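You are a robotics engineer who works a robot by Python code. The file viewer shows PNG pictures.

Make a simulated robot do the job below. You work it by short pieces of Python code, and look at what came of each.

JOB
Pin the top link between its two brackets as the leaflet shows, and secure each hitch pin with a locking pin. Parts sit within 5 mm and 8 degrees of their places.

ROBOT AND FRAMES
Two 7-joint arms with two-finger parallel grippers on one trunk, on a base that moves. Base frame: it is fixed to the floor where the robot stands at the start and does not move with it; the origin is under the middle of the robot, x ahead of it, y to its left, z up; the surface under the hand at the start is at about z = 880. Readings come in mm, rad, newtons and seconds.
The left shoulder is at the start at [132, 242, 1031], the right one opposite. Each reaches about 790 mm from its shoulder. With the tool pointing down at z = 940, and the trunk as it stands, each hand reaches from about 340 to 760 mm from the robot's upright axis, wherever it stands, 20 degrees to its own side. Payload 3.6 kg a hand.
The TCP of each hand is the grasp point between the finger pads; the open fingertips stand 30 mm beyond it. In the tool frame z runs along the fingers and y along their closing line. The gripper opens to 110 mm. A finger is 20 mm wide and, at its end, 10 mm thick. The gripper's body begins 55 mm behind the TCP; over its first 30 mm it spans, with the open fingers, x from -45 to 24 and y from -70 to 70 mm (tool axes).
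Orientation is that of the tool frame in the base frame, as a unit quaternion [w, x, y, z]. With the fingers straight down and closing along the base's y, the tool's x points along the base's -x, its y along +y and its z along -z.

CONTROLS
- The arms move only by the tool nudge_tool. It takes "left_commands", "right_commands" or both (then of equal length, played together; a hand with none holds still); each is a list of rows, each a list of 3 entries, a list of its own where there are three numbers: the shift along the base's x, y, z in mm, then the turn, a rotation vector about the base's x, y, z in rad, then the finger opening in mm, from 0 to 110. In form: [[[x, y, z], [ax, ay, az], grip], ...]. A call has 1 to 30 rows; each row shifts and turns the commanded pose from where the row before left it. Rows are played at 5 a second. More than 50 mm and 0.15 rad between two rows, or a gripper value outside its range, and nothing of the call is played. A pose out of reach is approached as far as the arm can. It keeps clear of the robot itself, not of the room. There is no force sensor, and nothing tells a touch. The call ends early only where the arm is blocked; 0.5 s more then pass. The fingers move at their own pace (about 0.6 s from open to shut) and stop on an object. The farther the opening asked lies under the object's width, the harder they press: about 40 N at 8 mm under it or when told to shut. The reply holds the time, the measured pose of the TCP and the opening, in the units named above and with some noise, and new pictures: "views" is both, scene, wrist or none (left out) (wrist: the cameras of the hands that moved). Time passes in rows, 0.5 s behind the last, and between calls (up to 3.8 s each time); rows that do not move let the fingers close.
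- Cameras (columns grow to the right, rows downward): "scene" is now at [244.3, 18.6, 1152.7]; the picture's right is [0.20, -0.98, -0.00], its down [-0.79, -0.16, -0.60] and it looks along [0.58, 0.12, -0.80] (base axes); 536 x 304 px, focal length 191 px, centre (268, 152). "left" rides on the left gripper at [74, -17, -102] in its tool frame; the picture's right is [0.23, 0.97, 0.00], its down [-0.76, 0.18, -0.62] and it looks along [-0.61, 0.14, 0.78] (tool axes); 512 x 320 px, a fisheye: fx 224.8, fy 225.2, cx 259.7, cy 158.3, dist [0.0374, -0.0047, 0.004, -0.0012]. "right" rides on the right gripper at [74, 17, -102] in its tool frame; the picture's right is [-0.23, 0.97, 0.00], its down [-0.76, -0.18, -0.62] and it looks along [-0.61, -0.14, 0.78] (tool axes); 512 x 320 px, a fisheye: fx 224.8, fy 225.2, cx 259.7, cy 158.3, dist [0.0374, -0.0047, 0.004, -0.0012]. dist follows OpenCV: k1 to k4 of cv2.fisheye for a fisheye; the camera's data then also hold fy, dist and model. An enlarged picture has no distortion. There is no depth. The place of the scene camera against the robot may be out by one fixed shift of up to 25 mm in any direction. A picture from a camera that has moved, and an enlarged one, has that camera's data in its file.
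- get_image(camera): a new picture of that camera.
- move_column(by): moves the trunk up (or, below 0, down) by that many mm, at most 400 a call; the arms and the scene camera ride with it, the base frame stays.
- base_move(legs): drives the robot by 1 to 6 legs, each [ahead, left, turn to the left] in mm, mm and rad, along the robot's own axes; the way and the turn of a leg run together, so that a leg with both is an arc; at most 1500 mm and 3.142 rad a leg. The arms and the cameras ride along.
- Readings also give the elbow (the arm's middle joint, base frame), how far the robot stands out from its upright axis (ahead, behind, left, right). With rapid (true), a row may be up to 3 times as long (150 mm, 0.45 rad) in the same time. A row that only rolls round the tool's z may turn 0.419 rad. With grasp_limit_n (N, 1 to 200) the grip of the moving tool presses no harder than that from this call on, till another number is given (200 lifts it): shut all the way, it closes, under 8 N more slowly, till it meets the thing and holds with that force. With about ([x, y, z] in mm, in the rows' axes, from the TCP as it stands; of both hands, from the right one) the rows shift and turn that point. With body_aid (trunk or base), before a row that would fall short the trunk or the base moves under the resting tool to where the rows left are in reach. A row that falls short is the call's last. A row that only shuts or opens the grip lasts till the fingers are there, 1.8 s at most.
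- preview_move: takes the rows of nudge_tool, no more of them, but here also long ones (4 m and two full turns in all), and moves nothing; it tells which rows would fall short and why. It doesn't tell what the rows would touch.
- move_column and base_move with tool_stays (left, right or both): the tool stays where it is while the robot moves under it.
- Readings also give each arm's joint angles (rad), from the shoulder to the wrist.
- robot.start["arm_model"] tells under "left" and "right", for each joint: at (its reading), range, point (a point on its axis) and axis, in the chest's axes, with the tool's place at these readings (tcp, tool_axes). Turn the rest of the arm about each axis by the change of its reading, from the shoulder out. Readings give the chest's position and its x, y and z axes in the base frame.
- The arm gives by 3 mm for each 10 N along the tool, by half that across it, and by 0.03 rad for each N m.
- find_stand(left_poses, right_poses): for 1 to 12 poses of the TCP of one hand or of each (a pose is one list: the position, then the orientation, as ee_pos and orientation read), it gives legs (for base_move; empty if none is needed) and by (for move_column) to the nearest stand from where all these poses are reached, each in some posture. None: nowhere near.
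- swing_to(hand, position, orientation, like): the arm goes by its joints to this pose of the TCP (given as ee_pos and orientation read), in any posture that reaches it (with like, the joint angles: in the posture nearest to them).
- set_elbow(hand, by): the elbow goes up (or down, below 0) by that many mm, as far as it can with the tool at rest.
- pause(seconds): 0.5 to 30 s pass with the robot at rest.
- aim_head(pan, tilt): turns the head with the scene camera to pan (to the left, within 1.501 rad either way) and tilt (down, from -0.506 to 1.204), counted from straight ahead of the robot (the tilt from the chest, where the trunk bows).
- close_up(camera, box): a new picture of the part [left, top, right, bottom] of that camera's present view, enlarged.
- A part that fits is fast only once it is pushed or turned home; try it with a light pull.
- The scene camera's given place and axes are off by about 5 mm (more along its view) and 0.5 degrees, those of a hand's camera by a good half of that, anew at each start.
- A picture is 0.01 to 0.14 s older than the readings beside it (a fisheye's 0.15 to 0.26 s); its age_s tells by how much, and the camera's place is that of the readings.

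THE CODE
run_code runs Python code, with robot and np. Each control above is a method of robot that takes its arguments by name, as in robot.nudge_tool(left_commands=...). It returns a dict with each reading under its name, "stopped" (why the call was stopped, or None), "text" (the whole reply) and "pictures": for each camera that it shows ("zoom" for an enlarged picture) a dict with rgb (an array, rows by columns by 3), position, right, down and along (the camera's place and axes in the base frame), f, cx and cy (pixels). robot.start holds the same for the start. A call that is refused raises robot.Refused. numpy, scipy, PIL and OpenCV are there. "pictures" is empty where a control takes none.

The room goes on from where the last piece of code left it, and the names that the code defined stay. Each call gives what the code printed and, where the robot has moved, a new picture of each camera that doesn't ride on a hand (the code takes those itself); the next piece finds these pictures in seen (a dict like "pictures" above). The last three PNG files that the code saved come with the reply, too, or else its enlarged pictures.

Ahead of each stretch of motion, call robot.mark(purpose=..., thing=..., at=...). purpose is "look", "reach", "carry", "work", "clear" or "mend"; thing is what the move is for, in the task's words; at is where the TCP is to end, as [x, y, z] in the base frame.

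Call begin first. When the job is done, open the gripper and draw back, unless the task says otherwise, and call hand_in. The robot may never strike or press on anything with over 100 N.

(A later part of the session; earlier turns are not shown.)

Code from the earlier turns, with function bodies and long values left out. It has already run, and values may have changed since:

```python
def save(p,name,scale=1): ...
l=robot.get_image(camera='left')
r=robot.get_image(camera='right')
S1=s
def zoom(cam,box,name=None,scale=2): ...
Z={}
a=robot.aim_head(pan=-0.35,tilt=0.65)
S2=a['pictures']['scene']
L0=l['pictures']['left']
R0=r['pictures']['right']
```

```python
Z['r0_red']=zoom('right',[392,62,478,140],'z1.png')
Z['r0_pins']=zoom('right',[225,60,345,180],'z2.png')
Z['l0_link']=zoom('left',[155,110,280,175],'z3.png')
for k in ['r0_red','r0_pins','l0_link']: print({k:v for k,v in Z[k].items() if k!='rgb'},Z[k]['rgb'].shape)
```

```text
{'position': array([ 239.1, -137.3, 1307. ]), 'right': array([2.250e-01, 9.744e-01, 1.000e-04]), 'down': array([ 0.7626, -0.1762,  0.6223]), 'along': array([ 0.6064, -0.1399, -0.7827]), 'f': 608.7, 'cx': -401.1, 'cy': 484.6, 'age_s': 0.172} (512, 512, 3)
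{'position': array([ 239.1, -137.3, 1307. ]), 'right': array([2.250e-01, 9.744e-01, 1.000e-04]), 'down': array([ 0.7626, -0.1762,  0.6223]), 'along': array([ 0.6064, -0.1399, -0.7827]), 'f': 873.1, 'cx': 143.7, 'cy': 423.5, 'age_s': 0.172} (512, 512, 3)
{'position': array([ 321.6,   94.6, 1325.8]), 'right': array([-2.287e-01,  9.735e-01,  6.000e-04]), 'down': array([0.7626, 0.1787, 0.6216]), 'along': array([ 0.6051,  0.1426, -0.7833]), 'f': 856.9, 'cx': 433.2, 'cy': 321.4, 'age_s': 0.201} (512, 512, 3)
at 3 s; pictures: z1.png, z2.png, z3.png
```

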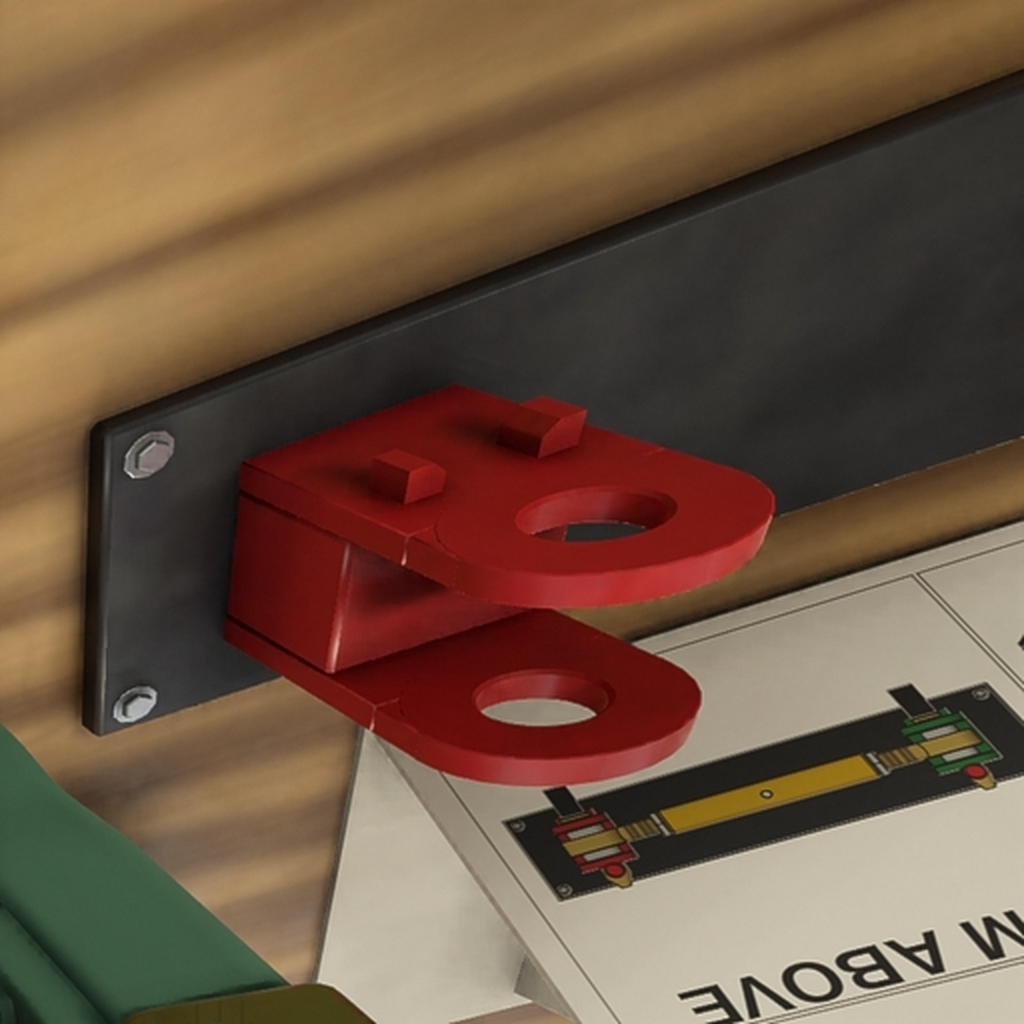

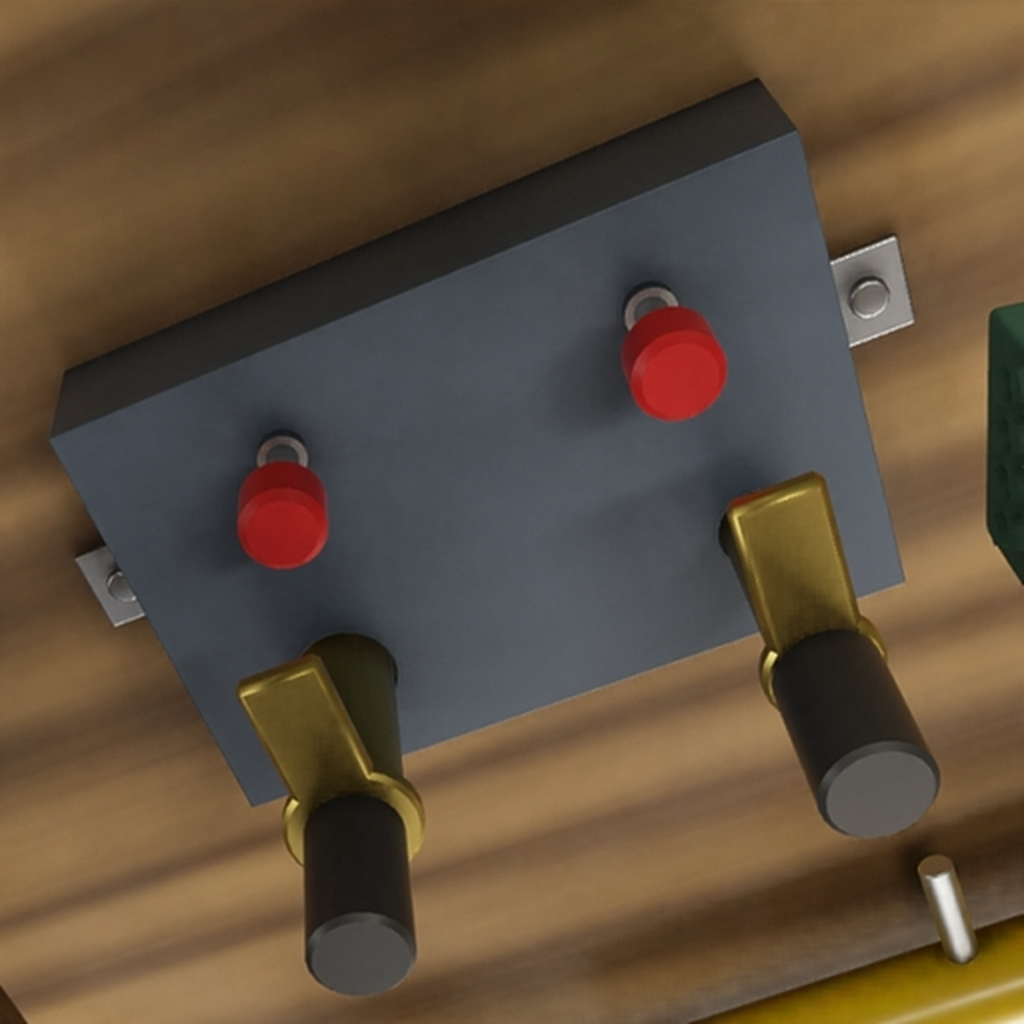

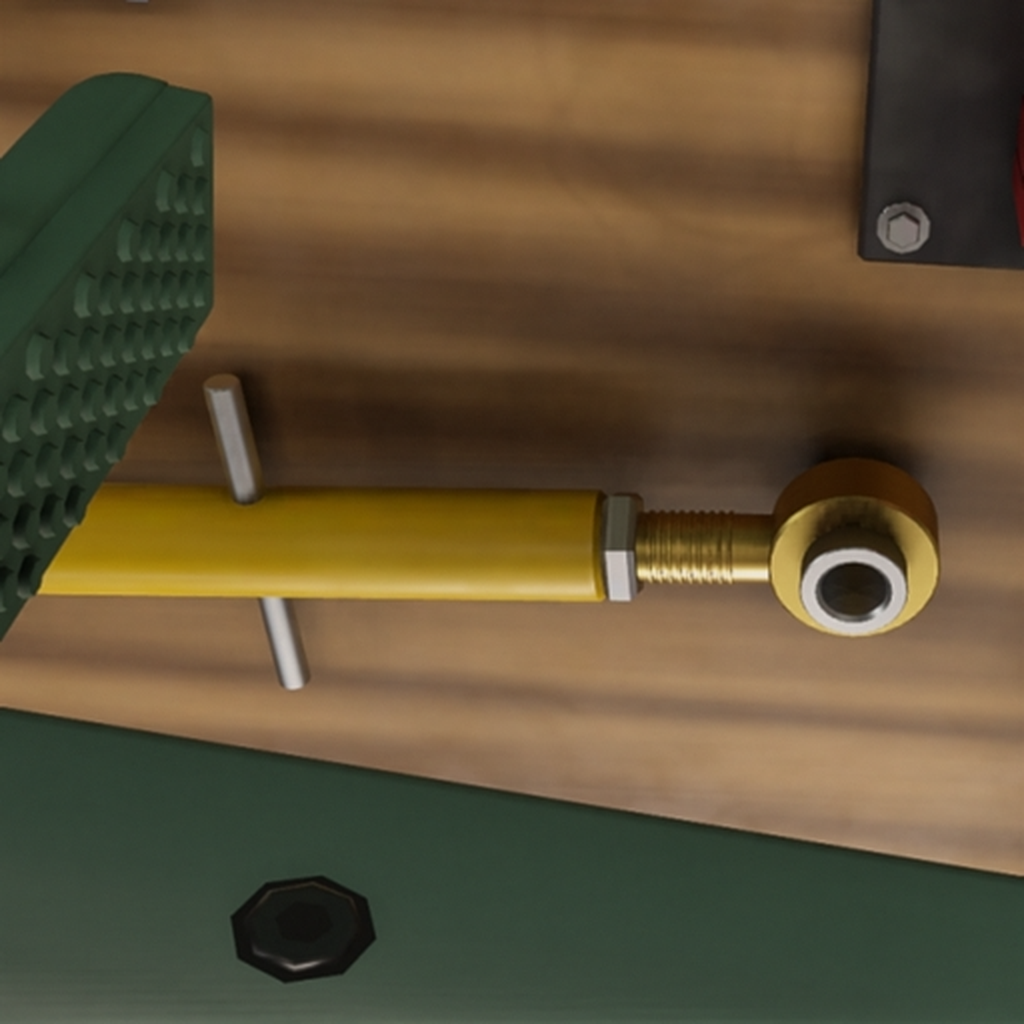

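```python
from scipy.spatial.transform import Rotation as Rot
from scipy.optimize import least_squares
np.set_printoptions(precision=2,suppress=True,linewidth=160)
import cv2
def ray(p,uv,sc=2):
    u=(uv[0]+.5)/sc-.5; v=(uv[1]+.5)/sc-.5
    if p.get('model')=='fisheye':
        K=np.array([[p['f'],0,p['cx']],[0,p['fy'],p['cy']],[0,0,1.]])
        x,y=cv2.fisheye.undistortPoints(np.array([[[u,v]]],float),K,np.array(p['dist'],float))[0,0]
    else:
        x=(u-p['cx'])/p['f']; y=(v-p['cy'])/p['f']
    d=p['along']+x*p['right']+y*p['down']
    return np.array(p['position'],float),d/np.linalg.norm(d)
def tri(obs):
    A=np.zeros((3,3));b=np.zeros(3);rs=[]
    for k,uv in obs:
        o,d=ray(Z[k],uv); M=np.eye(3)-np.outer(d,d); A+=M;b+=M@o; rs.append((o,M))
    X=np.linalg.solve(A,b)
    return X,np.array([np.linalg.norm(M@(X-o)) for o,M in rs])
def onz(k,uv,z):
    o,d=ray(Z[k],uv); return o+d*(z-o[2])/d[2]
OBS={
'boltA':[('l0_red',(206,229)),('r0_red',(151,455))],
'boltB':[('l0_red',(167,718)),('r0_red',(136,705)),('s1_red',(747,369))],
'boltC':[('l0_green',(536,385)),('s1_green',(312,493))],
'red_nr':[('l0_red',(350,322)),('r0_red',(243,462)),('s1_red',(577,573))],
'red_nl':[('r0_red',(456,385)),('s1_red',(376,486))],
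'red_hole_n':[('l0_red',(583,496)),('r0_red',(596,514)),('s1_red',(475,293))],
'red_hole_f':[('l0_red',(521,824)),('r0_red',(543,698)),('s1_red',(555,149))],
'green_hole_n':[('l0_green',(577,521)),('s1_green',(385,266))],
'green_hole_f':[('l0_green',(429,695)),('s1_green',(586,173))],
'green_nr':[('l0_green',(250,414)),('s1_green',(556,553))],
'pinL':[('l0_pins',(680,778)),('r0_pins',(879,793)),('s2_pins',(317,148))],
'pinR':[('l0_pins',(315,759)),('r0_pins',(361,957)),('s2_pins',(627,47))],
'lockL':[('l0_pins',(692,507)),('r0_pins',(677,377)),('s2_pins',(468,460))],
'lockR':[('l0_pins',(405,487)),('r0_pins',(283,531)),('s2_pins',(708,337))],
'blk_nl':[('l0_pins',(843,419)),('r0_pins',(799,131))],
'blk_nr':[('l0_pins',(304,380)),('r0_pins',(51,438)),('s2_pins',(847,410))],
'blk_fl':[('l0_pins',(910,771)),('r0_pins',(905,581)),('s2_pins',(229,379))],
'blk_nl0':[('l0_pins',(880,416)),('r0_pins',(758,78))],
'tab':[('l0_pins',(939,598)),('r0_pins',(871,298)),('s2_pins',(270,583))],
'eyeL':[('l0_link',(854,592)),('s1_eye',(303,226)),('s2_eyeL',(309,227))],
'bar_n':[('l0_link',(222,381)),('r0_pins',(935,866)),('s2_pins',(162,232))],
}
for k,o in OBS.items():
    X,e=tri(o); print(k,X,e, tri([q for q in o if q[0][0]!='s'])[0] if len([q for q in o if q[0][0]!='s'])>1 else '')
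```

```text
boltA [418.12 133.54 900.65] [0.25 0.25] [418.12 133.54 900.65]
boltB [501.68 136.65 916.86] [10.56  2.49 12.28] [510.3  149.21 901.72]
boltC [342.5  613.29 881.83] [3.46 3.46] 
red_nr [422.82 151.32 912.19] [10.01  3.04 12.35] [427.63 163.46 899.71]
red_nl [396.65 182.28 942.45] [1.66 1.66] 
red_hole_n [419.16 180.85 994.13] [ 8.29  3.59 11.15] [421.96 191.55 987.28]
red_hole_f [471.9  188.97 996.06] [ 8.81  3.25 11.36] [476.84 200.96 987.54]
green_hole_n [366.61 550.88 975.12] [3.23 3.23] 
green_hole_f [422.66 554.55 978.56] [3.85 3.85] 
green_nr [374.2  530.36 876.39] [4.52 4.52] 
pinL [ 459.57  -75.   1035.28] [5.66 4.1  8.55] [ 460.87  -70.42 1034.11]
pinR [ 474.79 -179.88 1039.11] [ 7.72  4.02 10.59] [ 480.19 -176.9  1033.84]
lockL [398.98 -96.48 963.68] [5.71 4.9  9.71] [401.13 -91.63 962.37]
lockR [ 411.32 -181.78  970.15] [ 7.49  4.42 10.84] [ 416.24 -178.96  963.95]
blk_nl [370.48 -56.75 924.35] [1.1 1.1] [370.48 -56.75 924.35]
blk_nr [ 394.78 -232.47  933.39] [ 8.66  4.56 12.19] [ 401.33 -231.83  923.4 ]
blk_fl [485.87 -41.41 923.44] [3.77 5.16 8.5 ] [485.42 -36.83 926.35]
blk_nl0 [370.42 -57.46 886.03] [0.5 0.5] [370.42 -57.46 886.03]
tab [425.42 -39.37 888.28] [3.57 5.37 8.52] [425.68 -34.92 891.96]
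eyeL [606.86 147.05 934.24] [10.91 12.34  2.86] 
bar_n [596.07 -29.36 907.55] [4.28 4.82 8.53] [594.9  -24.85 909.73]
at 3 s; pictures: none, as the robot has not moved
```

```python
def camname(k): return {'l':'L','r':'R','s':'S'}[k[0]]
CAL={'L':np.zeros(6),'R':np.zeros(6),'S':np.zeros(6),'T':np.zeros(3)}
def campose(k,cal=None):
    cal=cal or CAL
    p=Z[k]; Rm=np.stack([p['right'],p['down'],p['along']],1)
    U,_,Vt=np.linalg.svd(Rm); Rm=U@Vt
    c=cal[camname(k)]
    o=np.array(p['position'],float)+Rm@c[:3]
    if k[0]=='s': o=o+Rot.from_euler('z',p.get('heading',0)).apply(cal['T'])
    return o,Rm@Rot.from_rotvec(c[3:]).as_matrix()
def proj(k,X,cal=None,sc=2):
    p=Z[k];o,Rm=campose(k,cal); q=(np.atleast_2d(X)-o)@Rm
    if p.get('model')=='fisheye':
        rr=np.hypot(q[:,0],q[:,1]); th=np.arctan2(rr,q[:,2]); d=p['dist']
        td=th*(1+d[0]*th**2+d[1]*th**4+d[2]*th**6+d[3]*th**8)
        uv=np.stack([p['f']*td*q[:,0]/rr+p['cx'],p['fy']*td*q[:,1]/rr+p['cy']],1)
    else: uv=np.stack([p['f']*q[:,0]/q[:,2]+p['cx'],p['f']*q[:,1]/q[:,2]+p['cy']],1)
    uv=(uv+.5)*sc-.5
    return uv[0] if np.ndim(X)==1 else uv
def cray(k,uv,cal=None,sc=2):
    p=Z[k];o,Rm=campose(k,cal)
    u=(uv[0]+.5)/sc-.5; v=(uv[1]+.5)/sc-.5
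    if p.get('model')=='fisheye':
        K=np.array([[p['f'],0,p['cx']],[0,p['fy'],p['cy']],[0,0,1.]])
        x,y=cv2.fisheye.undistortPoints(np.array([[[u,v]]],float),K,np.array(p['dist'],float))[0,0]
    else: x=(u-p['cx'])/p['f']; y=(v-p['cy'])/p['f']
    d=Rm@np.array([x,y,1.]); return o,d/np.linalg.norm(d)
def ctri(obs):
    A=np.zeros((3,3));b=np.zeros(3);rs=[]
    for k,uv in obs:
        o,d=cray(k,uv); M=np.eye(3)-np.outer(d,d); A+=M;b+=M@o; rs.append((o,M))
    X=np.linalg.solve(A,b)
    return X,np.array([np.linalg.norm(M@(X-o)) for o,M in rs])
def onplane(k,uv,p0,n):
    o,d=cray(k,uv); n=np.array(n,float); return o+d*((np.array(p0)-o)@n)/(d@n)
def onz(k,uv,z): return onplane(k,uv,[0,0,z],[0,0,1])
def BA(OBS,extra=None,verbose=True):
    names=list(OBS); X0=np.array([ctri(OBS[n])[0] for n in names])
    def unpack(x): return {'L':x[0:6],'R':x[6:12],'S':x[12:18],'T':x[18:21]},x[21:].reshape(-1,3)
    sig=np.array([2,2,2,.0035,.0035,.0035]*2+[3,3,5,.006,.006,.006]+[14]*3)
    def res(x,det=False):
        cal,X=unpack(x); r=[x[:21]/sig]; D={}
        P={k:campose(k,cal) for k in set(k for n in names for k,_ in OBS[n])}
        for n,Xi in zip(names,X):
            for k,uv in OBS[n]:
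                o,Rm=P[k]; dl=DIRS[(k,tuple(uv))]; q=(Xi-o)@Rm
                e=np.cross(dl,q); r.append(e/0.5); D.setdefault(n,[]).append(round(float(np.linalg.norm(e)),2))
        if extra: r.append(np.array(extra(dict(zip(names,X)))))
        return D if det else np.concatenate(r)
    DIRS={}
    for n in names:
        for k,uv in OBS[n]:
            o,d=cray(k,uv); DIRS[(k,tuple(uv))]=campose(k)[1].T@d
    x0=np.concatenate([CAL['L'],CAL['R'],CAL['S'],CAL['T'],X0.ravel()])
    s=least_squares(res,x0,loss='soft_l1',f_scale=2,x_scale=np.concatenate([sig,np.ones(X0.size)]))
    cal,X=unpack(s.x); CAL.update({k:v.copy() for k,v in cal.items()}); D=res(s.x,True)
    if verbose:
        for k in 'LRS': print(k,CAL[k][:3],np.degrees(CAL[k][3:]))
        print('T',CAL['T'])
        for n,Xi in zip(names,X): print(n,Xi,D[n])
    return dict(zip(names,X))
def extra(P):
    g=lambda a,b,s=0.4:(P[a][2]-P[b][2])/s
    return [g('boltA','boltB'),g('boltA','boltC'),g('red_nr','red_nl'),g('red_nr','green_nr'),g('red_hole_n','red_hole_f'),g('green_hole_n','green_hole_f'),g('blk_nl','blk_nr'),g('blk_nl','blk_fl'),g('lockL','lockR')]
P=BA(OBS,extra)
```

```text
L [-1.61  1.22 -1.87] [ 0.11  0.   -0.17]
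R [ 1.33 -1.77  1.36] [-0.05 -0.05  0.33]
S [-4.55 -2.46 11.17] [ 0.12 -0.61  0.21]
T [-1.89  7.4  -1.85]
boltA [416.85 130.76 906.11] [0.15, 0.17]
boltB [508.72 146.79 906.09] [0.07, 0.36, 0.41]
boltC [337.34 586.83 906.17] [0.22, 0.29]
red_nr [426.71 160.72 904.03] [0.08, 0.23, 0.14]
red_nl [416.68 217.79 904.01] [0.25, 0.26]
red_hole_n [421.57 189.23 989.66] [0.16, 0.19, 0.05]
red_hole_f [476.24 198.7  989.62] [0.17, 0.07, 0.19]
green_hole_n [361.3  534.83 989.06] [0.11, 0.12]
green_hole_f [415.91 543.89 989.07] [0.19, 0.2]
green_nr [366.55 505.82 903.98] [0.21, 0.27]
pinL [ 459.09  -70.9  1037.27] [0.47, 0.57, 0.09]
pinR [ 477.91 -176.11 1037.28] [0.05, 0.13, 0.09]
lockL [399.06 -91.39 969.32] [0.57, 0.39, 0.28]
lockR [ 414.26 -177.46  969.42] [0.39, 0.12, 0.26]
blk_nl [369.09 -57.13 931.08] [0.27, 0.28]
blk_nr [ 398.69 -228.88  931.08] [0.35, 0.26, 0.5]
blk_fl [483.16 -37.65 931.05] [0.45, 0.28, 0.24]
blk_nl0 [368.93 -57.73 893.94] [0.26, 0.26]
tab [423.72 -35.63 898.89] [0.04, 0.26, 0.27]
eyeL [607.18 156.36 934.41] [0.1, 0.16, 0.11]
bar_n [592.53 -25.76 913.41] [0.16, 0.21, 0.12]
at 3 s; pictures: none, as the robot has not moved
```

```python
from PIL import ImageDraw
def quat2R(q): return Rot.from_quat([q[1],q[2],q[3],q[0]]).as_matrix()
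def R2quat(R):
    q=Rot.from_matrix(R).as_quat(); return [float(q[3]),float(q[0]),float(q[1]),float(q[2])]
def zk(k,cam,box,name=None,sc=2):
    z=robot.close_up(camera=cam,box=[int(round(b)) for b in box]); Z[k]=z['pictures']['zoom']
    Z[k]['heading']=ST['robot x, y, heading'][2]
    if name: save(Z[k],name,sc)
    return z
ST=a
z=zk('l0_f1','left',[140,80,200,140],'z1.png'); print(z.keys(),z['text'])
zk('l0_f2','left',[315,115,375,175],'z2.png')
def tool_from_cam(k):
    p=Z[k]; Rm=np.stack([p['right'],p['down'],p['along']],1)
    return Rm
pl=np.array(ST['left_ee_pos']); Rl=quat2R(ST['left_orientation'])
print(Rl.T@(Z['l0_f1']['position']-pl), Rl.T@tool_from_cam('l0_f1'))
ZERO={'L':np.zeros(6),'R':np.zeros(6),'S':np.zeros(6),'T':np.zeros(3)}
for k,s in (('l0_f1',-1),('l0_f2',1)):
    for x in (-10,10):
        X=pl+Rl@np.array([x,55*s,30]); print(k,x,proj(k,X,ZERO),proj(k,X))
```

```text
dict_keys(['stopped', 'text', '6.80 times; it has an f, cx and cy of its own', 'pictures']) 6.80 times; it has an f, cx and cy of its own
[  74.31  -17.1  -103.35] [[ 0.23 -0.76 -0.61]
 [ 0.97  0.18  0.14]
 [-0.   -0.62  0.78]]
l0_f1 -10 [710.43 721.3 ] [758.77 706.3 ]
l0_f1 10 [711.07 337.65] [764.81 326.58]
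l0_f2 -10 [184.16 606.71] [204.63 593.74]
l0_f2 10 [361.04 272.75] [381.67 262.68]
at 3 s; pictures: z1.png, z2.png
```

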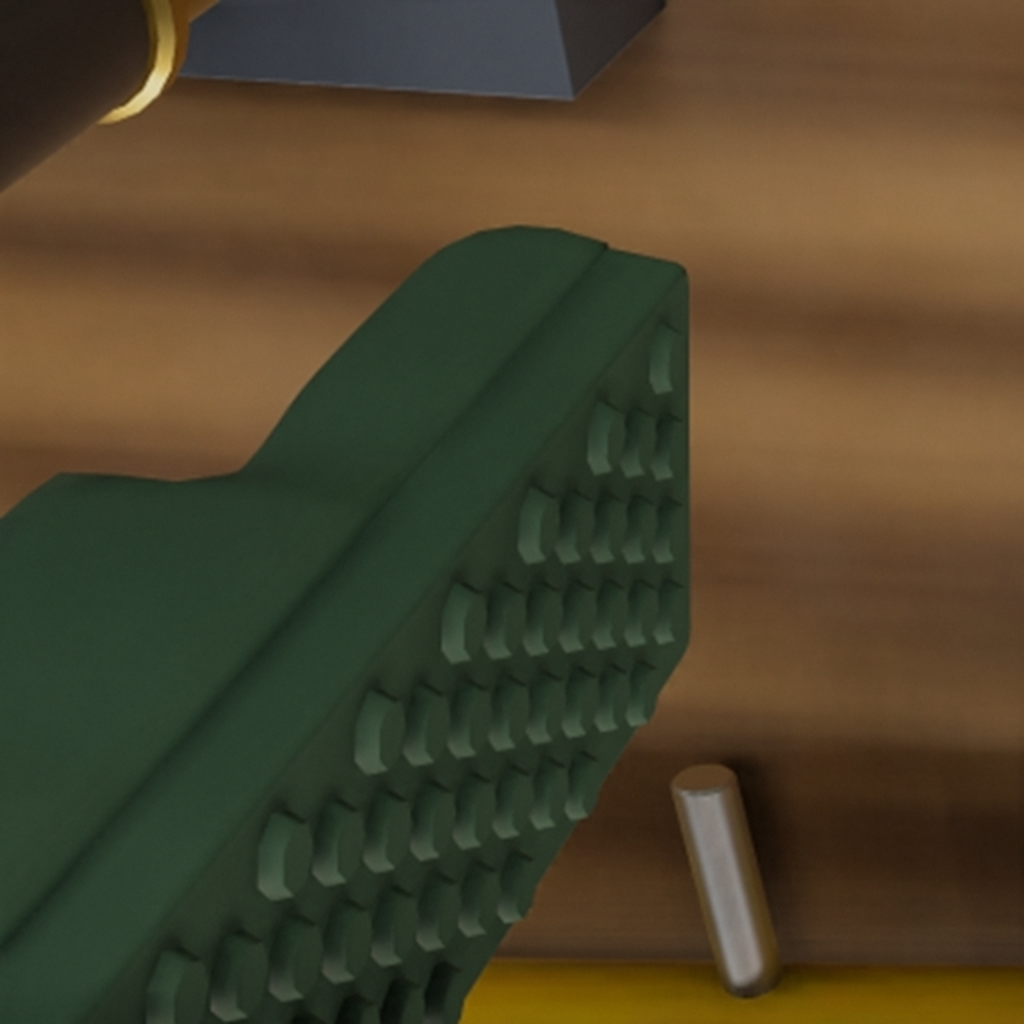

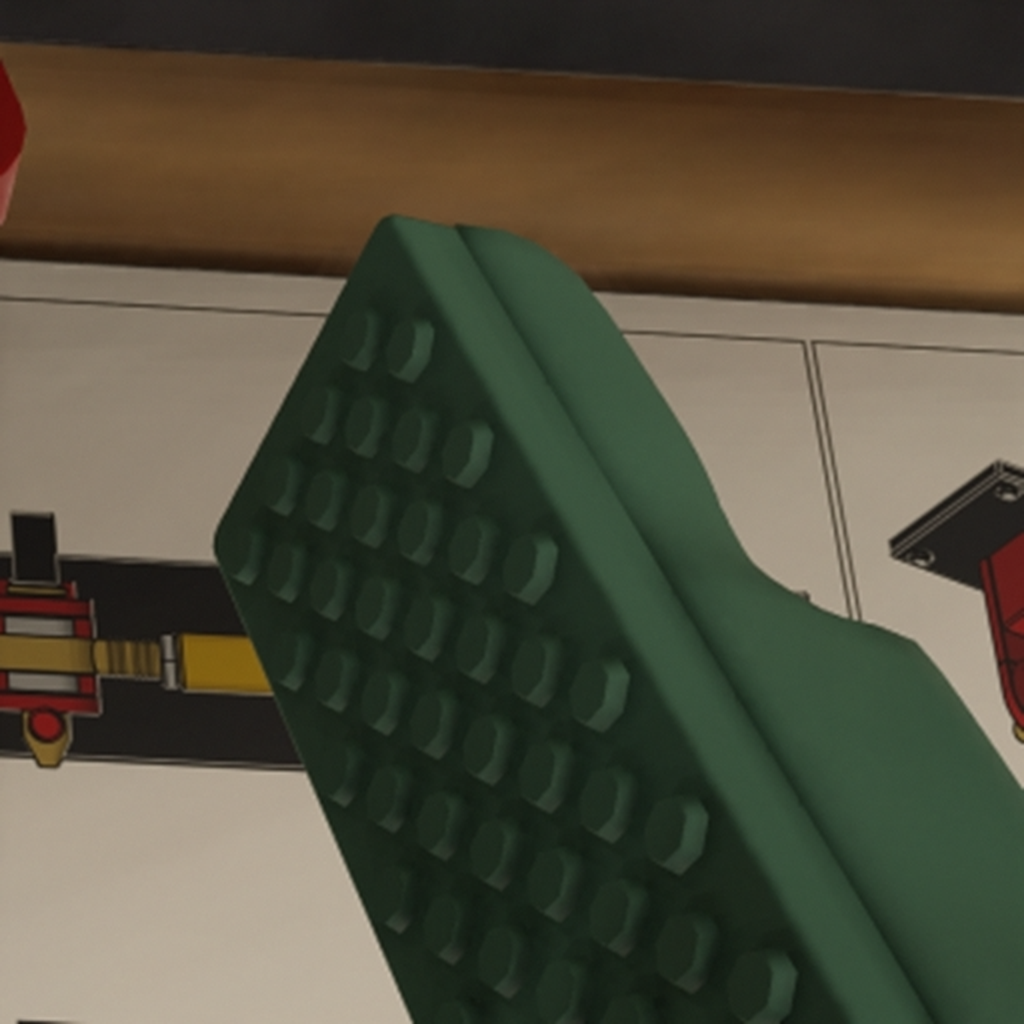

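```python
zk('r0_f1','right',[150,115,210,175],'z1.png')
zk('r0_f2','right',[325,80,385,140],'z2.png')
pr=np.array(ST['right_ee_pos']); Rr=quat2R(ST['right_orientation'])
print(Rr.T@(Z['r0_f1']['position']-pr), Rr.T@tool_from_cam('r0_f1'))
for k,s in (('r0_f1',-1),('r0_f2',1)):
    for x in (-10,10):
        X=pr+Rr@np.array([x,55*s,30]); print(k,x,proj(k,X,ZERO),proj(k,X))
print(ST['text'])
```

```text
[  73.81   17.51 -103.12] [[-0.23 -0.76 -0.61]
 [ 0.97 -0.17 -0.14]
 [ 0.   -0.62  0.78]]
r0_f1 -10 [730.97 594.58] [698.13 632.48]
r0_f1 10 [550.29 252.45] [511.01 291.23]
r0_f2 -10 [217.96 718.63] [201.82 740.19]
r0_f2 10 [218.3  342.01] [198.63 362.29]
time_s: 3.0
left_ee_pos: [395.7, 111.7, 1222.3]
left_orientation: [-0.001, 0.0, 1.0, 0.0]
left_grip_width: 110.0
left_joint angles: [2.908, 0.433, -1.651, 1.48, -1.679, 2.574, -2.976]
left_elbow: [287.9, 346.1, 1280.9]
right_ee_pos: [312.7, -154.6, 1203.7]
right_orientation: [-0.001, 0.0, 1.0, 0.001]
right_grip_width: 110.0
right_joint angles: [2.824, 0.637, -1.346, 1.82, -1.676, 2.681, -2.747]
right_elbow: [288.1, -403.7, 1251.1]
trunk travel left (down, up): [-150.0, 613.0]
robot x, y, heading: [-0.1, 3.1, -0.001]
stands out: [448.0, 272.0, 413.0, 473.0]
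chest position: [113.0, -0.5, 1037.4]
chest axes: [[0.9497, 0.0, -0.3131], [0.0, 1.0, 0.0], [0.3131, 0.0, 0.9497]]
head pan, tilt: [-0.353, 0.648]
at 3 s; pictures: z1.png, z2.png
```

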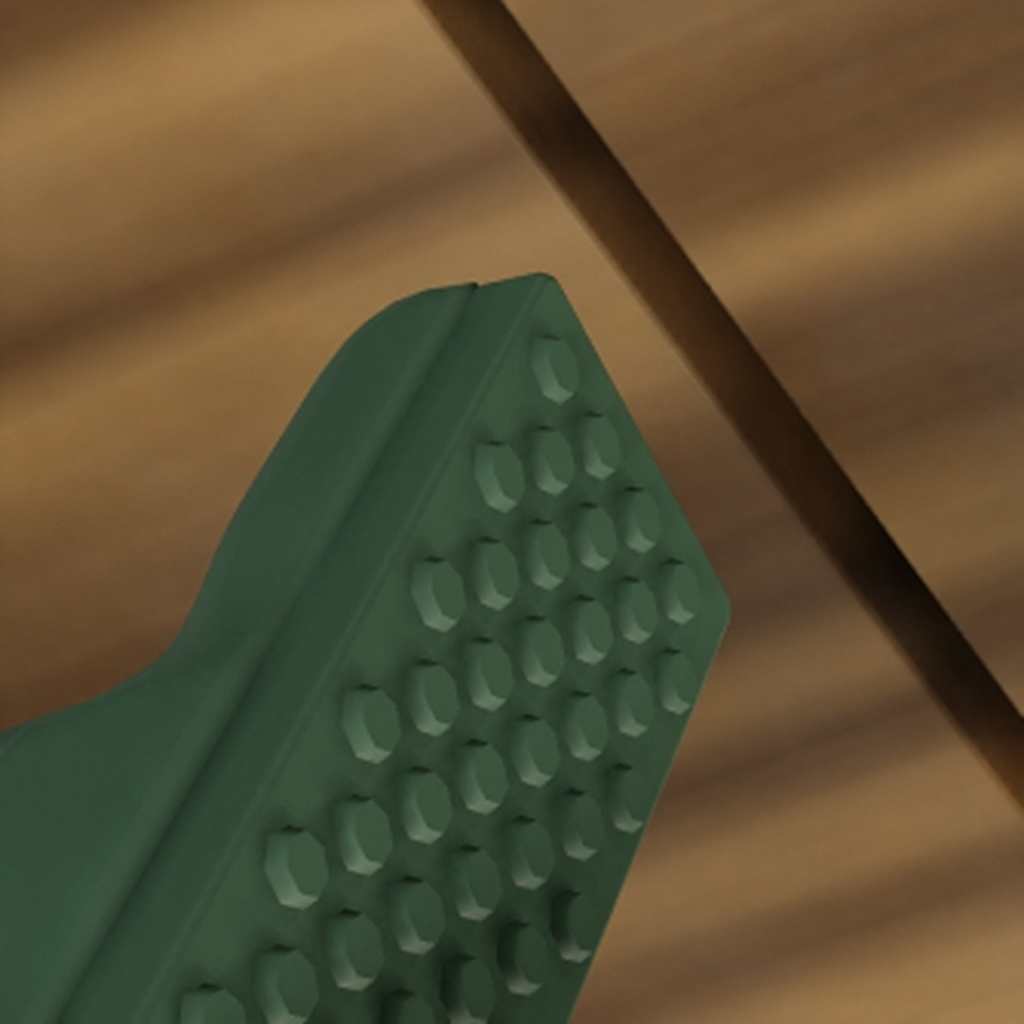

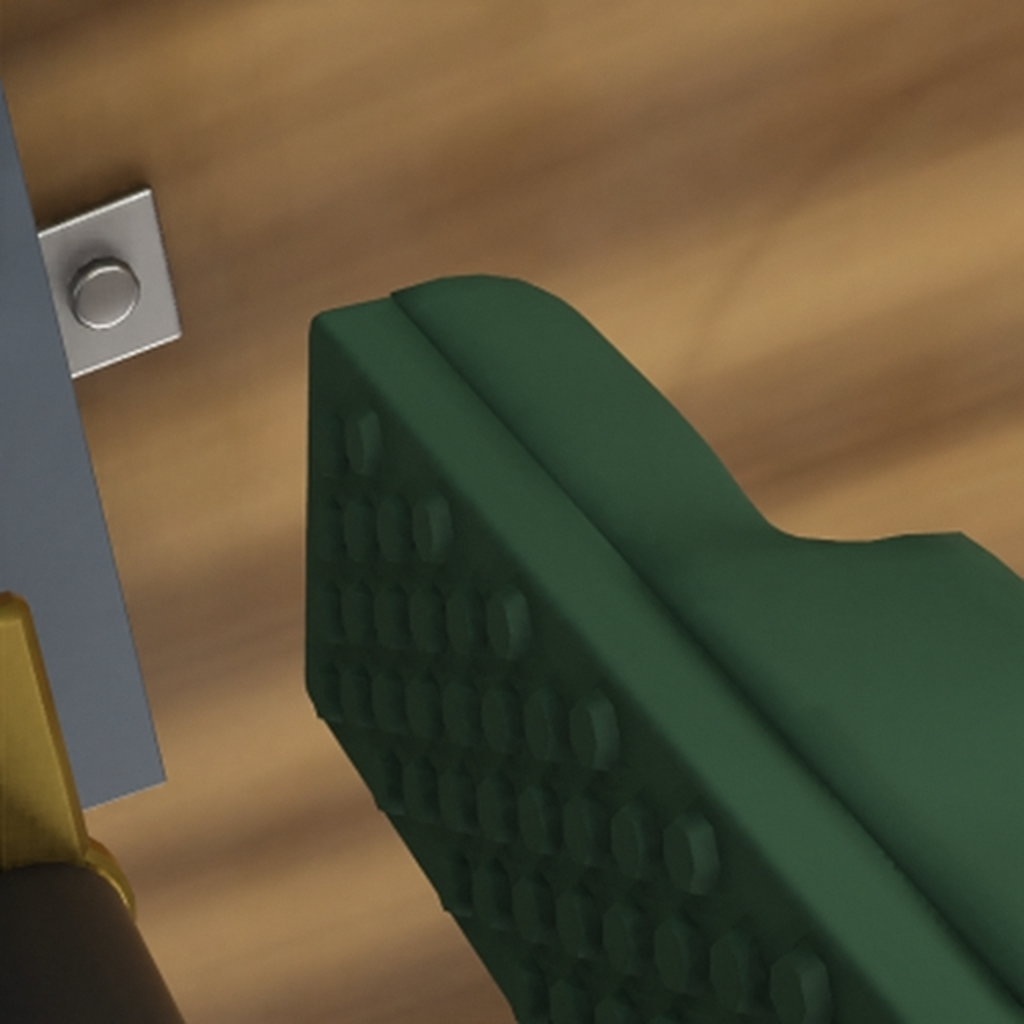

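```python
for k in Z:
    if k[0]=='l': Z[k]['tool']=(pl,Rl)
    if k[0]=='r': Z[k]['tool']=(pr,Rr)
FT=[('l0_f1',(1,-1),(689,265)),('l0_f1',(-1,-1),(689,650)),('l0_f2',(1,1),(388,210)),('l0_f2',(-1,1),(211,548)),
    ('r0_f1',(1,-1),(551,268)),('r0_f1',(-1,-1),(733,610)),('r0_f2',(1,1),(311,313)),('r0_f2',(-1,1),(305,695))]
CAL['F']=np.zeros(3)
def BA(OBS,extra=None,verbose=True,posesig=None):
    names=list(OBS); X0=np.array([ctri(OBS[n])[0] for n in names])
    sig=np.array([2,2,2,.0035,.0035,.0035]*2+[3,3,5,.006,.006,.006]+[14]*3+[0.4,1,1.5]); N=24
    def unpack(x): return {'L':x[0:6],'R':x[6:12],'S':x[12:18],'T':x[18:21],'F':x[21:24]},x[N:].reshape(-1,3)
    DIRS={}
    allobs=[(k,uv) for n in names for k,uv in OBS[n]]+[(k,uv) for k,_,uv in FT]
    for k,uv in allobs:
        o,d=cray(k,uv); DIRS[(k,tuple(uv))]=campose(k)[1].T@d
    keys=set(k for k,_ in allobs)
    def res(x,det=False):
        cal,X=unpack(x); r=[x[:N]/sig]; D={}
        Pp={k:campose(k,cal) for k in keys}
        for n,Xi in zip(names,X):
            for k,uv in OBS[n]:
                o,Rm=Pp[k]; e=np.cross(DIRS[(k,tuple(uv))],(Xi-o)@Rm); r.append(e/0.5); D.setdefault(n,[]).append(round(float(np.linalg.norm(e)),2))
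        for k,(sx,sy),uv in FT:
            p_,R_=Z[k]['tool']; F=cal['F']; Xi=p_+R_@np.array([sx*(10+F[0]),sy*(55.5+F[1]),30+F[2]])
            o,Rm=Pp[k]; e=np.cross(DIRS[(k,tuple(uv))],(Xi-o)@Rm); r.append(e/0.4); D.setdefault('FT',[]).append(round(float(np.linalg.norm(e)),2))
        if extra: r.append(np.array(extra(dict(zip(names,X)))))
        return D if det else np.concatenate(r)
    x0=np.concatenate([CAL['L'],CAL['R'],CAL['S'],CAL['T'],CAL['F'],X0.ravel()])
    s=least_squares(res,x0,loss='soft_l1',f_scale=2,x_scale=np.concatenate([sig,np.ones(X0.size)]))
    cal,X=unpack(s.x); CAL.update({k:v.copy() for k,v in cal.items()}); D=res(s.x,True)
    if verbose:
        for k in 'LRS': print(k,CAL[k][:3],np.degrees(CAL[k][3:]))
        print('T',CAL['T'],'F',CAL['F'],D['FT'])
        for n,Xi in zip(names,X): print(n,Xi,D[n])
    return dict(zip(names,X))
P=BA(OBS,extra)
```

```text
L [-0.05  3.26 -0.83] [ 0.03 -0.04 -0.15]
R [-1.91 -0.28  2.03] [ 0.02 -0.08  0.37]
S [-4.58 -2.61 14.57] [ 0.12 -0.58  0.23]
T [-3.44  7.43 -2.93] F [-0.03  1.08  0.32] [0.23, 0.19, 0.21, 0.06, 0.16, 0.09, 0.23, 0.27]
boltA [421.61 133.63 896.81] [0.15, 0.17]
boltB [515.68 149.96 896.77] [0.06, 0.42, 0.42]
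boltC [340.54 600.38 896.87] [0.26, 0.35]
red_nr [431.69 164.25 894.78] [0.08, 0.24, 0.14]
red_nl [421.45 222.66 894.76] [0.26, 0.27]
red_hole_n [426.45 193.42 982.39] [0.09, 0.14, 0.04]
red_hole_f [482.42 203.08 982.34] [0.13, 0.05, 0.21]
green_hole_n [364.91 546.81 981.92] [0.14, 0.15]
green_hole_f [420.78 556.12 981.93] [0.15, 0.16]
green_nr [370.37 517.37 894.73] [0.2, 0.26]
pinL [ 464.66  -72.92 1031.02] [0.59, 0.74, 0.11]
pinR [ 483.82 -180.61 1031.08] [0.13, 0.22, 0.08]
lockL [403.24 -93.83 961.44] [0.66, 0.42, 0.29]
lockR [ 418.73 -181.96  961.54] [0.42, 0.17, 0.27]
blk_nl [372.6  -58.69 922.23] [0.31, 0.32]
blk_nr [ 402.78 -234.6   922.24] [0.34, 0.25, 0.51]
blk_fl [489.41 -38.88 922.21] [0.47, 0.3, 0.24]
blk_nl0 [372.45 -59.3  884.18] [0.29, 0.29]
tab [428.55 -36.75 889.26] [0.05, 0.28, 0.27]
eyeL [616.78 159.79 925.49] [0.11, 0.18, 0.16]
bar_n [601.5  -26.8  904.05] [0.07, 0.1, 0.13]
at 3 s; pictures: none, as the robot has not moved
```

```python
zk('r0_eyeR','right',[260,160,330,205],'z1.png')
zk('s2_link','scene',[90,110,300,205],'z2.png')
zk('s2_red','scene',[0,190,130,304],'z3.png')
def circ_on_z(k,pts,z):
    Q=np.array([onz(k,p,z) for p in pts]); return Q, np.linalg.norm(Q[0]-Q[1])
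print('eyeL ball OD',circ_on_z('l0_link',[(801,592),(907,592)],925.5)[1],'bore',circ_on_z('l0_link',[(822,592),(886,592)],925)[1],'ring',circ_on_z('l0_link',[(771,565),(939,565)],915)[1])
for z in (925.5,929,933):
    print(z,onz('s2_eyeR',(622,185),z),'OD',circ_on_z('s2_eyeR',[(526,185),(719,185)],z)[1],'bore',circ_on_z('s2_eyeR',[(557,187),(686,187)],z-1)[1],'ring',circ_on_z('s2_eyeR',[(474,242),(770,242)],z-11)[1])
print('tube', circ_on_z('l0_link',[(600,491),(600,601)],905), circ_on_z('l0_link',[(120,484),(120,595)],905))
print('bar', onz('l0_link',(222,381),905),onz('l0_link',(294,680),905))
```

```text
eyeL ball OD 31.071956194389408 bore 18.78370351437334 ring 49.920033297582826
925.5 [ 691.69 -190.34  925.5 ] OD 38.37885366775786 bore 25.72356690540969 ring 59.31132445820095
929 [ 685.68 -188.07  929.  ] OD 37.83336037232216 bore 25.359426791627637 ring 58.504357678920194
933 [ 678.81 -185.47  933.  ] OD 37.2099394632529 bore 24.943266661591096 ring 57.58210993117086
tube (array([[612.96,  81.98, 905.  ],
       [653.35,  87.5 , 905.  ]]), np.float64(40.76633327109194)) (array([[643.14, -55.66, 905.  ],
       [685.33, -57.02, 905.  ]]), np.float64(42.20882630224938))
bar [600.82 -26.56 905.  ] [707.68  -3.78 905.  ]
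at 3 s; pictures: z1.png, z2.png, z3.png
```

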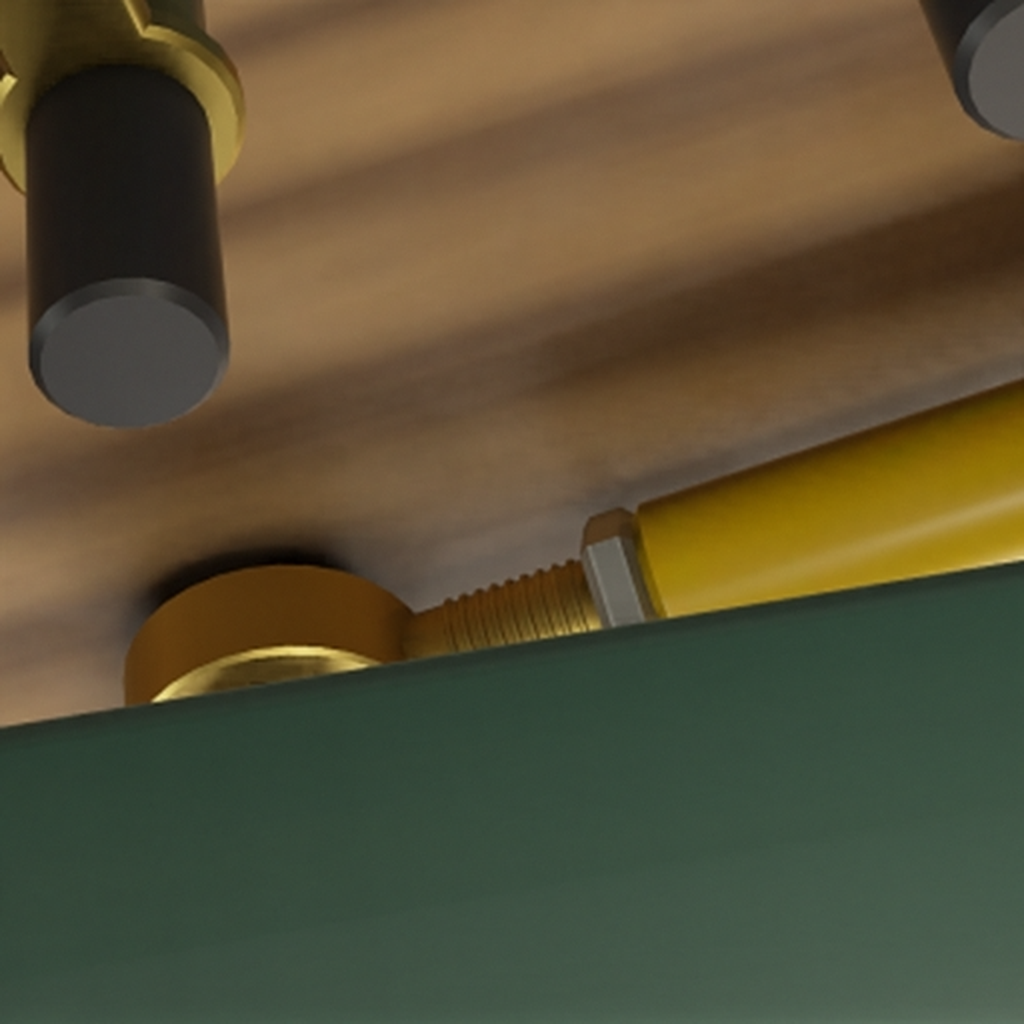

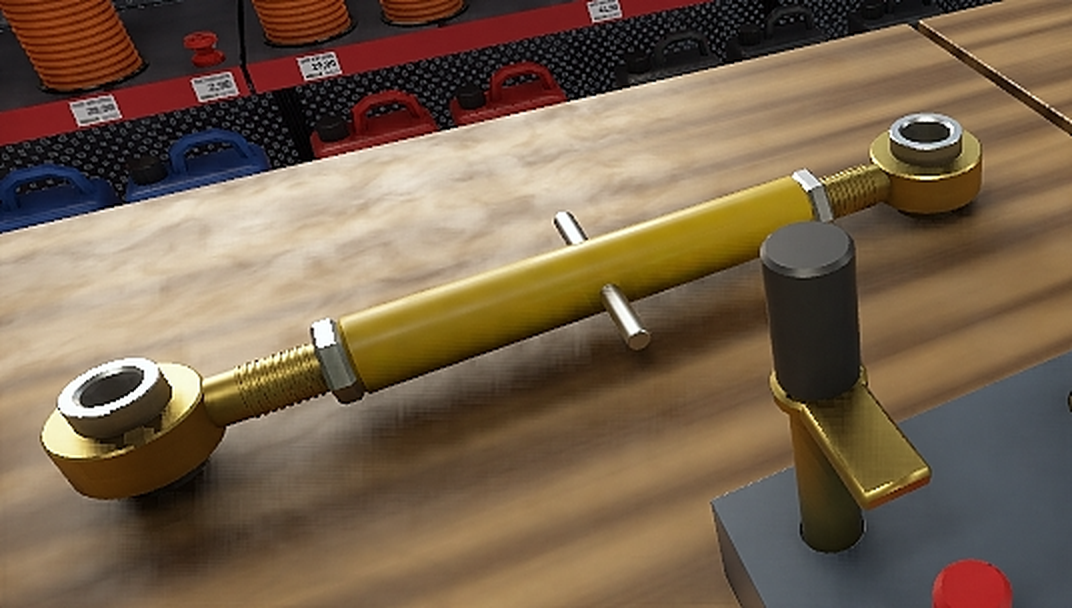

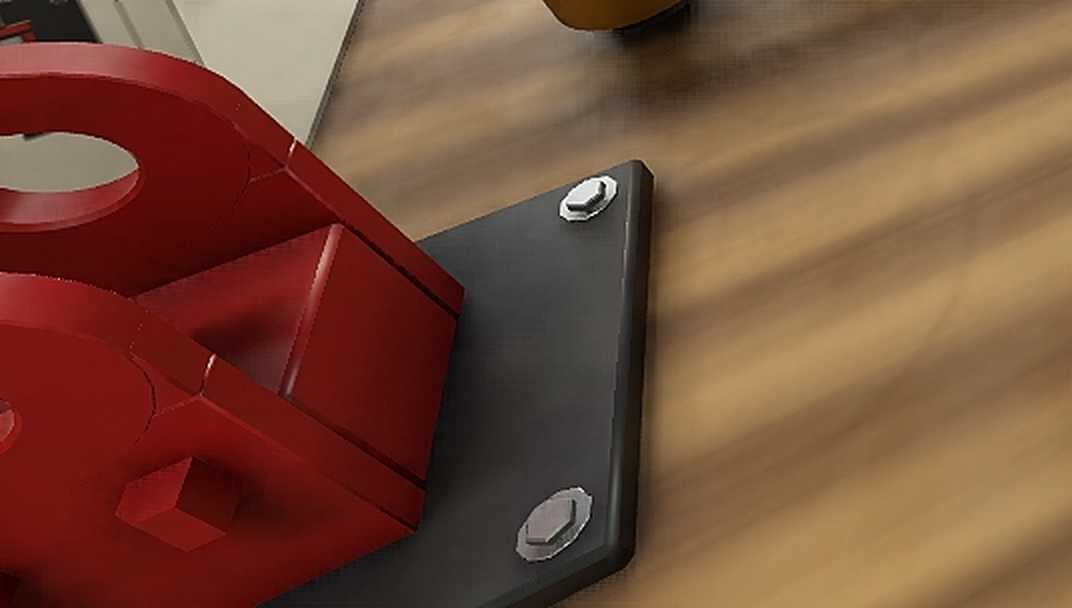

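```python
Z['s0']=dict(robot.start['pictures']['scene']); Z['s1']=dict(S1); Z['s2']=dict(S2); Z['l0']=dict(L0); Z['r0']=dict(R0)
def setframe():
    global O,U,V,RB
    V=(P['green_hole_n']+P['green_hole_f']-P['red_hole_n']-P['red_hole_f']); V[2]=0; V/=np.linalg.norm(V)
    U=np.array([V[1],-V[0],0]); O=P['red_hole_n'].copy(); RB=np.stack([U,V,[0,0,1]],1)
    print('O',O,'angle',np.degrees(np.arctan2(U[1],U[0])))
setframe()
B=lambda X:(np.array(X)-O)@RB
W=lambda b:O+RB@np.array(b,float)
for n in P: print(n,B(P[n]))
print('saddle red far-right',B(ctri([('l0_red',(337,711)),('r0_red',(332,671)),('s2_red',(338,225))])[0]))
print('red far plate bottom far corner',B(ctri([('r0_red',(223,637)),('s2_red',(464,288))])[0]))
print('red near plate inner seam',B(ctri([('r0_red',(240,492)),('s2_red',(425,492))])[0]))
print('red slit near: front,back',B(ctri([('r0_red',(407,538)),('s2_red',(202,393))])[0]),B(ctri([('r0_red',(404,565)),('s2_red',(214,354))])[0]))
print('red slit far: front,back',B(ctri([('r0_red',(375,707)),('s2_red',(285,169))])[0]),B(ctri([('r0_red',(371,729)),('s2_red',(295,139))])[0]))
print('green saddle',B(ctri([('l0_green',(262,635)),('s1_green',(683,298))])[0]))
print('green slit near',B(ctri([('l0_green',(417,494)),('s1_green',(474,348))])[0]),B(ctri([('l0_green',(402,524)),('s1_green',(512,336))])[0]))
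print('green slit far',B(ctri([('l0_green',(298,665)),('s1_green',(668,246))])[0]),B(ctri([('l0_green',(280,690)),('s1_green',(698,236))])[0]))
# leaflet corners
for a_,b_ in (((879,278),(322,346)),((913,494),(360,159))):
    X,e=ctri([('l0',a_),('s1',b_)]); print('leaflet',X,B(X),e)
print('leaflet br',B(onz('l0',(612,254),884)))
print('edge',onz('s0',(0,277),884) if 0 else [onplane('s0',np.array(p)*2,[0,0,884],[0,0,1]) for p in ((0,277),(400,299))],[onz('s2',p,884) for p in ((770,606),(1070,313))])
print('collar etc')
print('flagL',ctri([('l0_pins',(677,591)),('r0_pins',(729,505)),('s2_pins',(431,352))]),ctri([('l0_pins',(736,593)),('r0_pins',(818,473)),('s2_pins',(370,377))]))
print('flagR',ctri([('l0_pins',(319,570)),('r0_pins',(238,684)),('s2_pins',(724,222))]),ctri([('l0_pins',(381,571)),('r0_pins',(315,656)),('s2_pins',(683,240))]))
```

```text
O [426.45 193.42 982.39] angle 9.891395675490516
boltA [-15.04 -58.08 -85.59]
boltB [ 80.44 -58.15 -85.62]
boltC [-14.72 415.67 -85.52]
red_nr [  0.16 -29.64 -87.61]
red_nl [  0.1   29.66 -87.63]
red_hole_n [0. 0. 0.]
red_hole_f [56.8  -0.1  -0.05]
green_hole_n [  0.08 358.71  -0.47]
green_hole_f [ 56.72 358.28  -0.46]
green_nr [  0.41 328.77 -87.66]
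pinL [  -8.11 -268.95   48.63]
pinR [  -7.73 -378.33   48.69]
lockL [ -72.21 -278.99  -20.95]
lockR [ -72.08 -368.47  -20.85]
blk_nl [ -96.36 -239.12  -60.16]
blk_nr [ -96.84 -417.6   -60.16]
blk_fl [  22.12 -239.67  -60.19]
blk_nl0 [ -96.61 -239.69  -98.21]
tab [ -37.46 -227.11  -93.13]
eyeL [181.72 -65.83 -56.9 ]
bar_n [ 134.62 -247.02  -78.34]
saddle red far-right [ 55.36 -28.9  -39.11]
red far plate bottom far corner [ 61.8  -32.39 -83.51]
red near plate inner seam [ 15.81 -23.79 -96.82]
red slit near: front,back [  0.38 -30.33 -17.88] [  8.64 -30.13 -17.52]
red slit far: front,back [ 57.57 -29.39 -19.11] [ 62.81 -31.82 -15.83]
green saddle [ 56.81 331.34 -36.82]
green slit near [  0.46 328.86 -18.44] [ 12.28 336.22 -24.04]
green slit far [ 58.5  332.65 -20.11] [ 69.82 336.42 -23.69]
leaflet [479.8  657.07 885.57] [132.21 447.59 -96.82] [5.34 5.34]
leaflet [ 631.56  689.58 1144.85] [287.3  453.55 162.46] [0.45 0.45]
leaflet br [135.31  41.87 -98.39]
edge [array([202.02, 337.01, 884.  ]), array([ 274.9 , -101.44,  884.  ])] [array([ 292.21, -187.25,  884.  ]), array([ 389.93, -746.48,  884.  ])]
collar etc
flagL (array([422.64, -89.81, 985.37]), array([0.57, 0.78, 0.93])) (array([419.32, -71.61, 985.73]), array([0.77, 0.72, 1.16]))
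flagR (array([ 441.48, -197.57,  985.73]), array([0.97, 1.17, 0.47])) (array([ 437.74, -179.38,  986.13]), array([0.81, 0.79, 1.  ]))
at 3 s; pictures: none, as the robot has not moved
```

```python
def onu(k,uv,u): return B(onplane(k,uv,W([u,0,0]),U))
def onv(k,uv,v): return B(onplane(k,uv,W([0,v,0]),V))
def onw(k,uv,w): return B(onz(k,uv,O[2]+w))
print('red saddle',onu('l0_red',(337,711),56.8),onu('l0_red',(648,728),56.8),onu('r0_red',(332,671),56.8),onu('r0_red',(500,618),56.8),onu('s1_red',(640,286),56.8),onu('s2_red',(338,225),56.8),onu('s2_red',(150,292),56.8))
print('green saddle',onu('l0_green',(262,635),56.8),onu('l0_green',(428,645),56.8),onu('s1_green',(683,298),56.8),onu('s1_green',(556,256),56.8))
print('thick red',onv('r0_red',(407,538),-29.8),onv('r0_red',(404,565),-29.8),onv('r0_red',(375,707),-29.8),onv('r0_red',(371,729),-29.8),onv('r0_red',(240,492),-29.8))
print('thick green',onv('s1_green',(474,348),328.8),onv('s1_green',(512,336),328.8),onv('s1_green',(668,246),328.8),onv('s1_green',(698,236),328.8))
print('red hole',onu('s1_red',(419,276),0),onu('s1_red',(531,308),0),onu('s1_red',(468,245),0),onu('s1_red',(485,342),0))
print('green hole',onu('s1_green',(356,245),0),onu('s1_green',(414,287),0),onu('s1_green',(370,229),0),onu('s1_green',(402,304),0))
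print('lugs red',[onu('l0_red',p,0) for p in ((427,418),(483,421),(619,430),(674,434))])
print('lugs red tops',[onw('l0_red',p,-33) for p in ((427,418),(431,335),(465,335),(490,378))])
```

```text
red saddle [ 56.8  -28.8  -41.42] [ 56.8   29.89 -41.71] [ 56.8  -26.98 -41.21] [ 56.8   18.27 -40.6 ] [ 56.8  -27.44 -40.59] [ 56.8  -28.05 -40.61] [ 56.8    5.36 -40.17]
green saddle [ 56.8  332.37 -37.34] [ 56.8  389.76 -36.87] [ 56.8  330.5  -36.65] [ 56.8  388.36 -36.55]
thick red [  0.91 -29.8  -18.67] [  8.96 -29.8  -17.97] [ 57.18 -29.8  -18.71] [ 65.26 -29.8  -18.65] [ 10.02 -29.8  -86.95]
thick green [ -0.55 328.8  -17.73] [  8.94 328.8  -19.88] [ 56.03 328.8  -17.77] [ 65.45 328.8  -19.5 ]
red hole [ 0.   14.87 -0.91] [ -0.   -14.28   1.61] [-0.    1.86 14.61] [  0.    -2.8  -15.09]
green hole [  0.   368.7    3.54] [ -0.   347.87  -4.19] [  0.   358.35  10.96] [  0.   357.28 -12.04]
lugs red [array([  0.  , -21.06, -33.55]), array([ -0.  , -11.55, -33.78]), array([  0.  ,  11.51, -33.46]), array([  0.  ,  20.82, -33.13])]
lugs red tops [array([ -0.17, -21.15, -33.  ]), array([-13.5 , -22.44, -33.  ]), array([-13.83, -16.87, -33.  ]), array([ -7.28, -11.66, -33.  ])]
at 3 s; pictures: none, as the robot has not moved
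```

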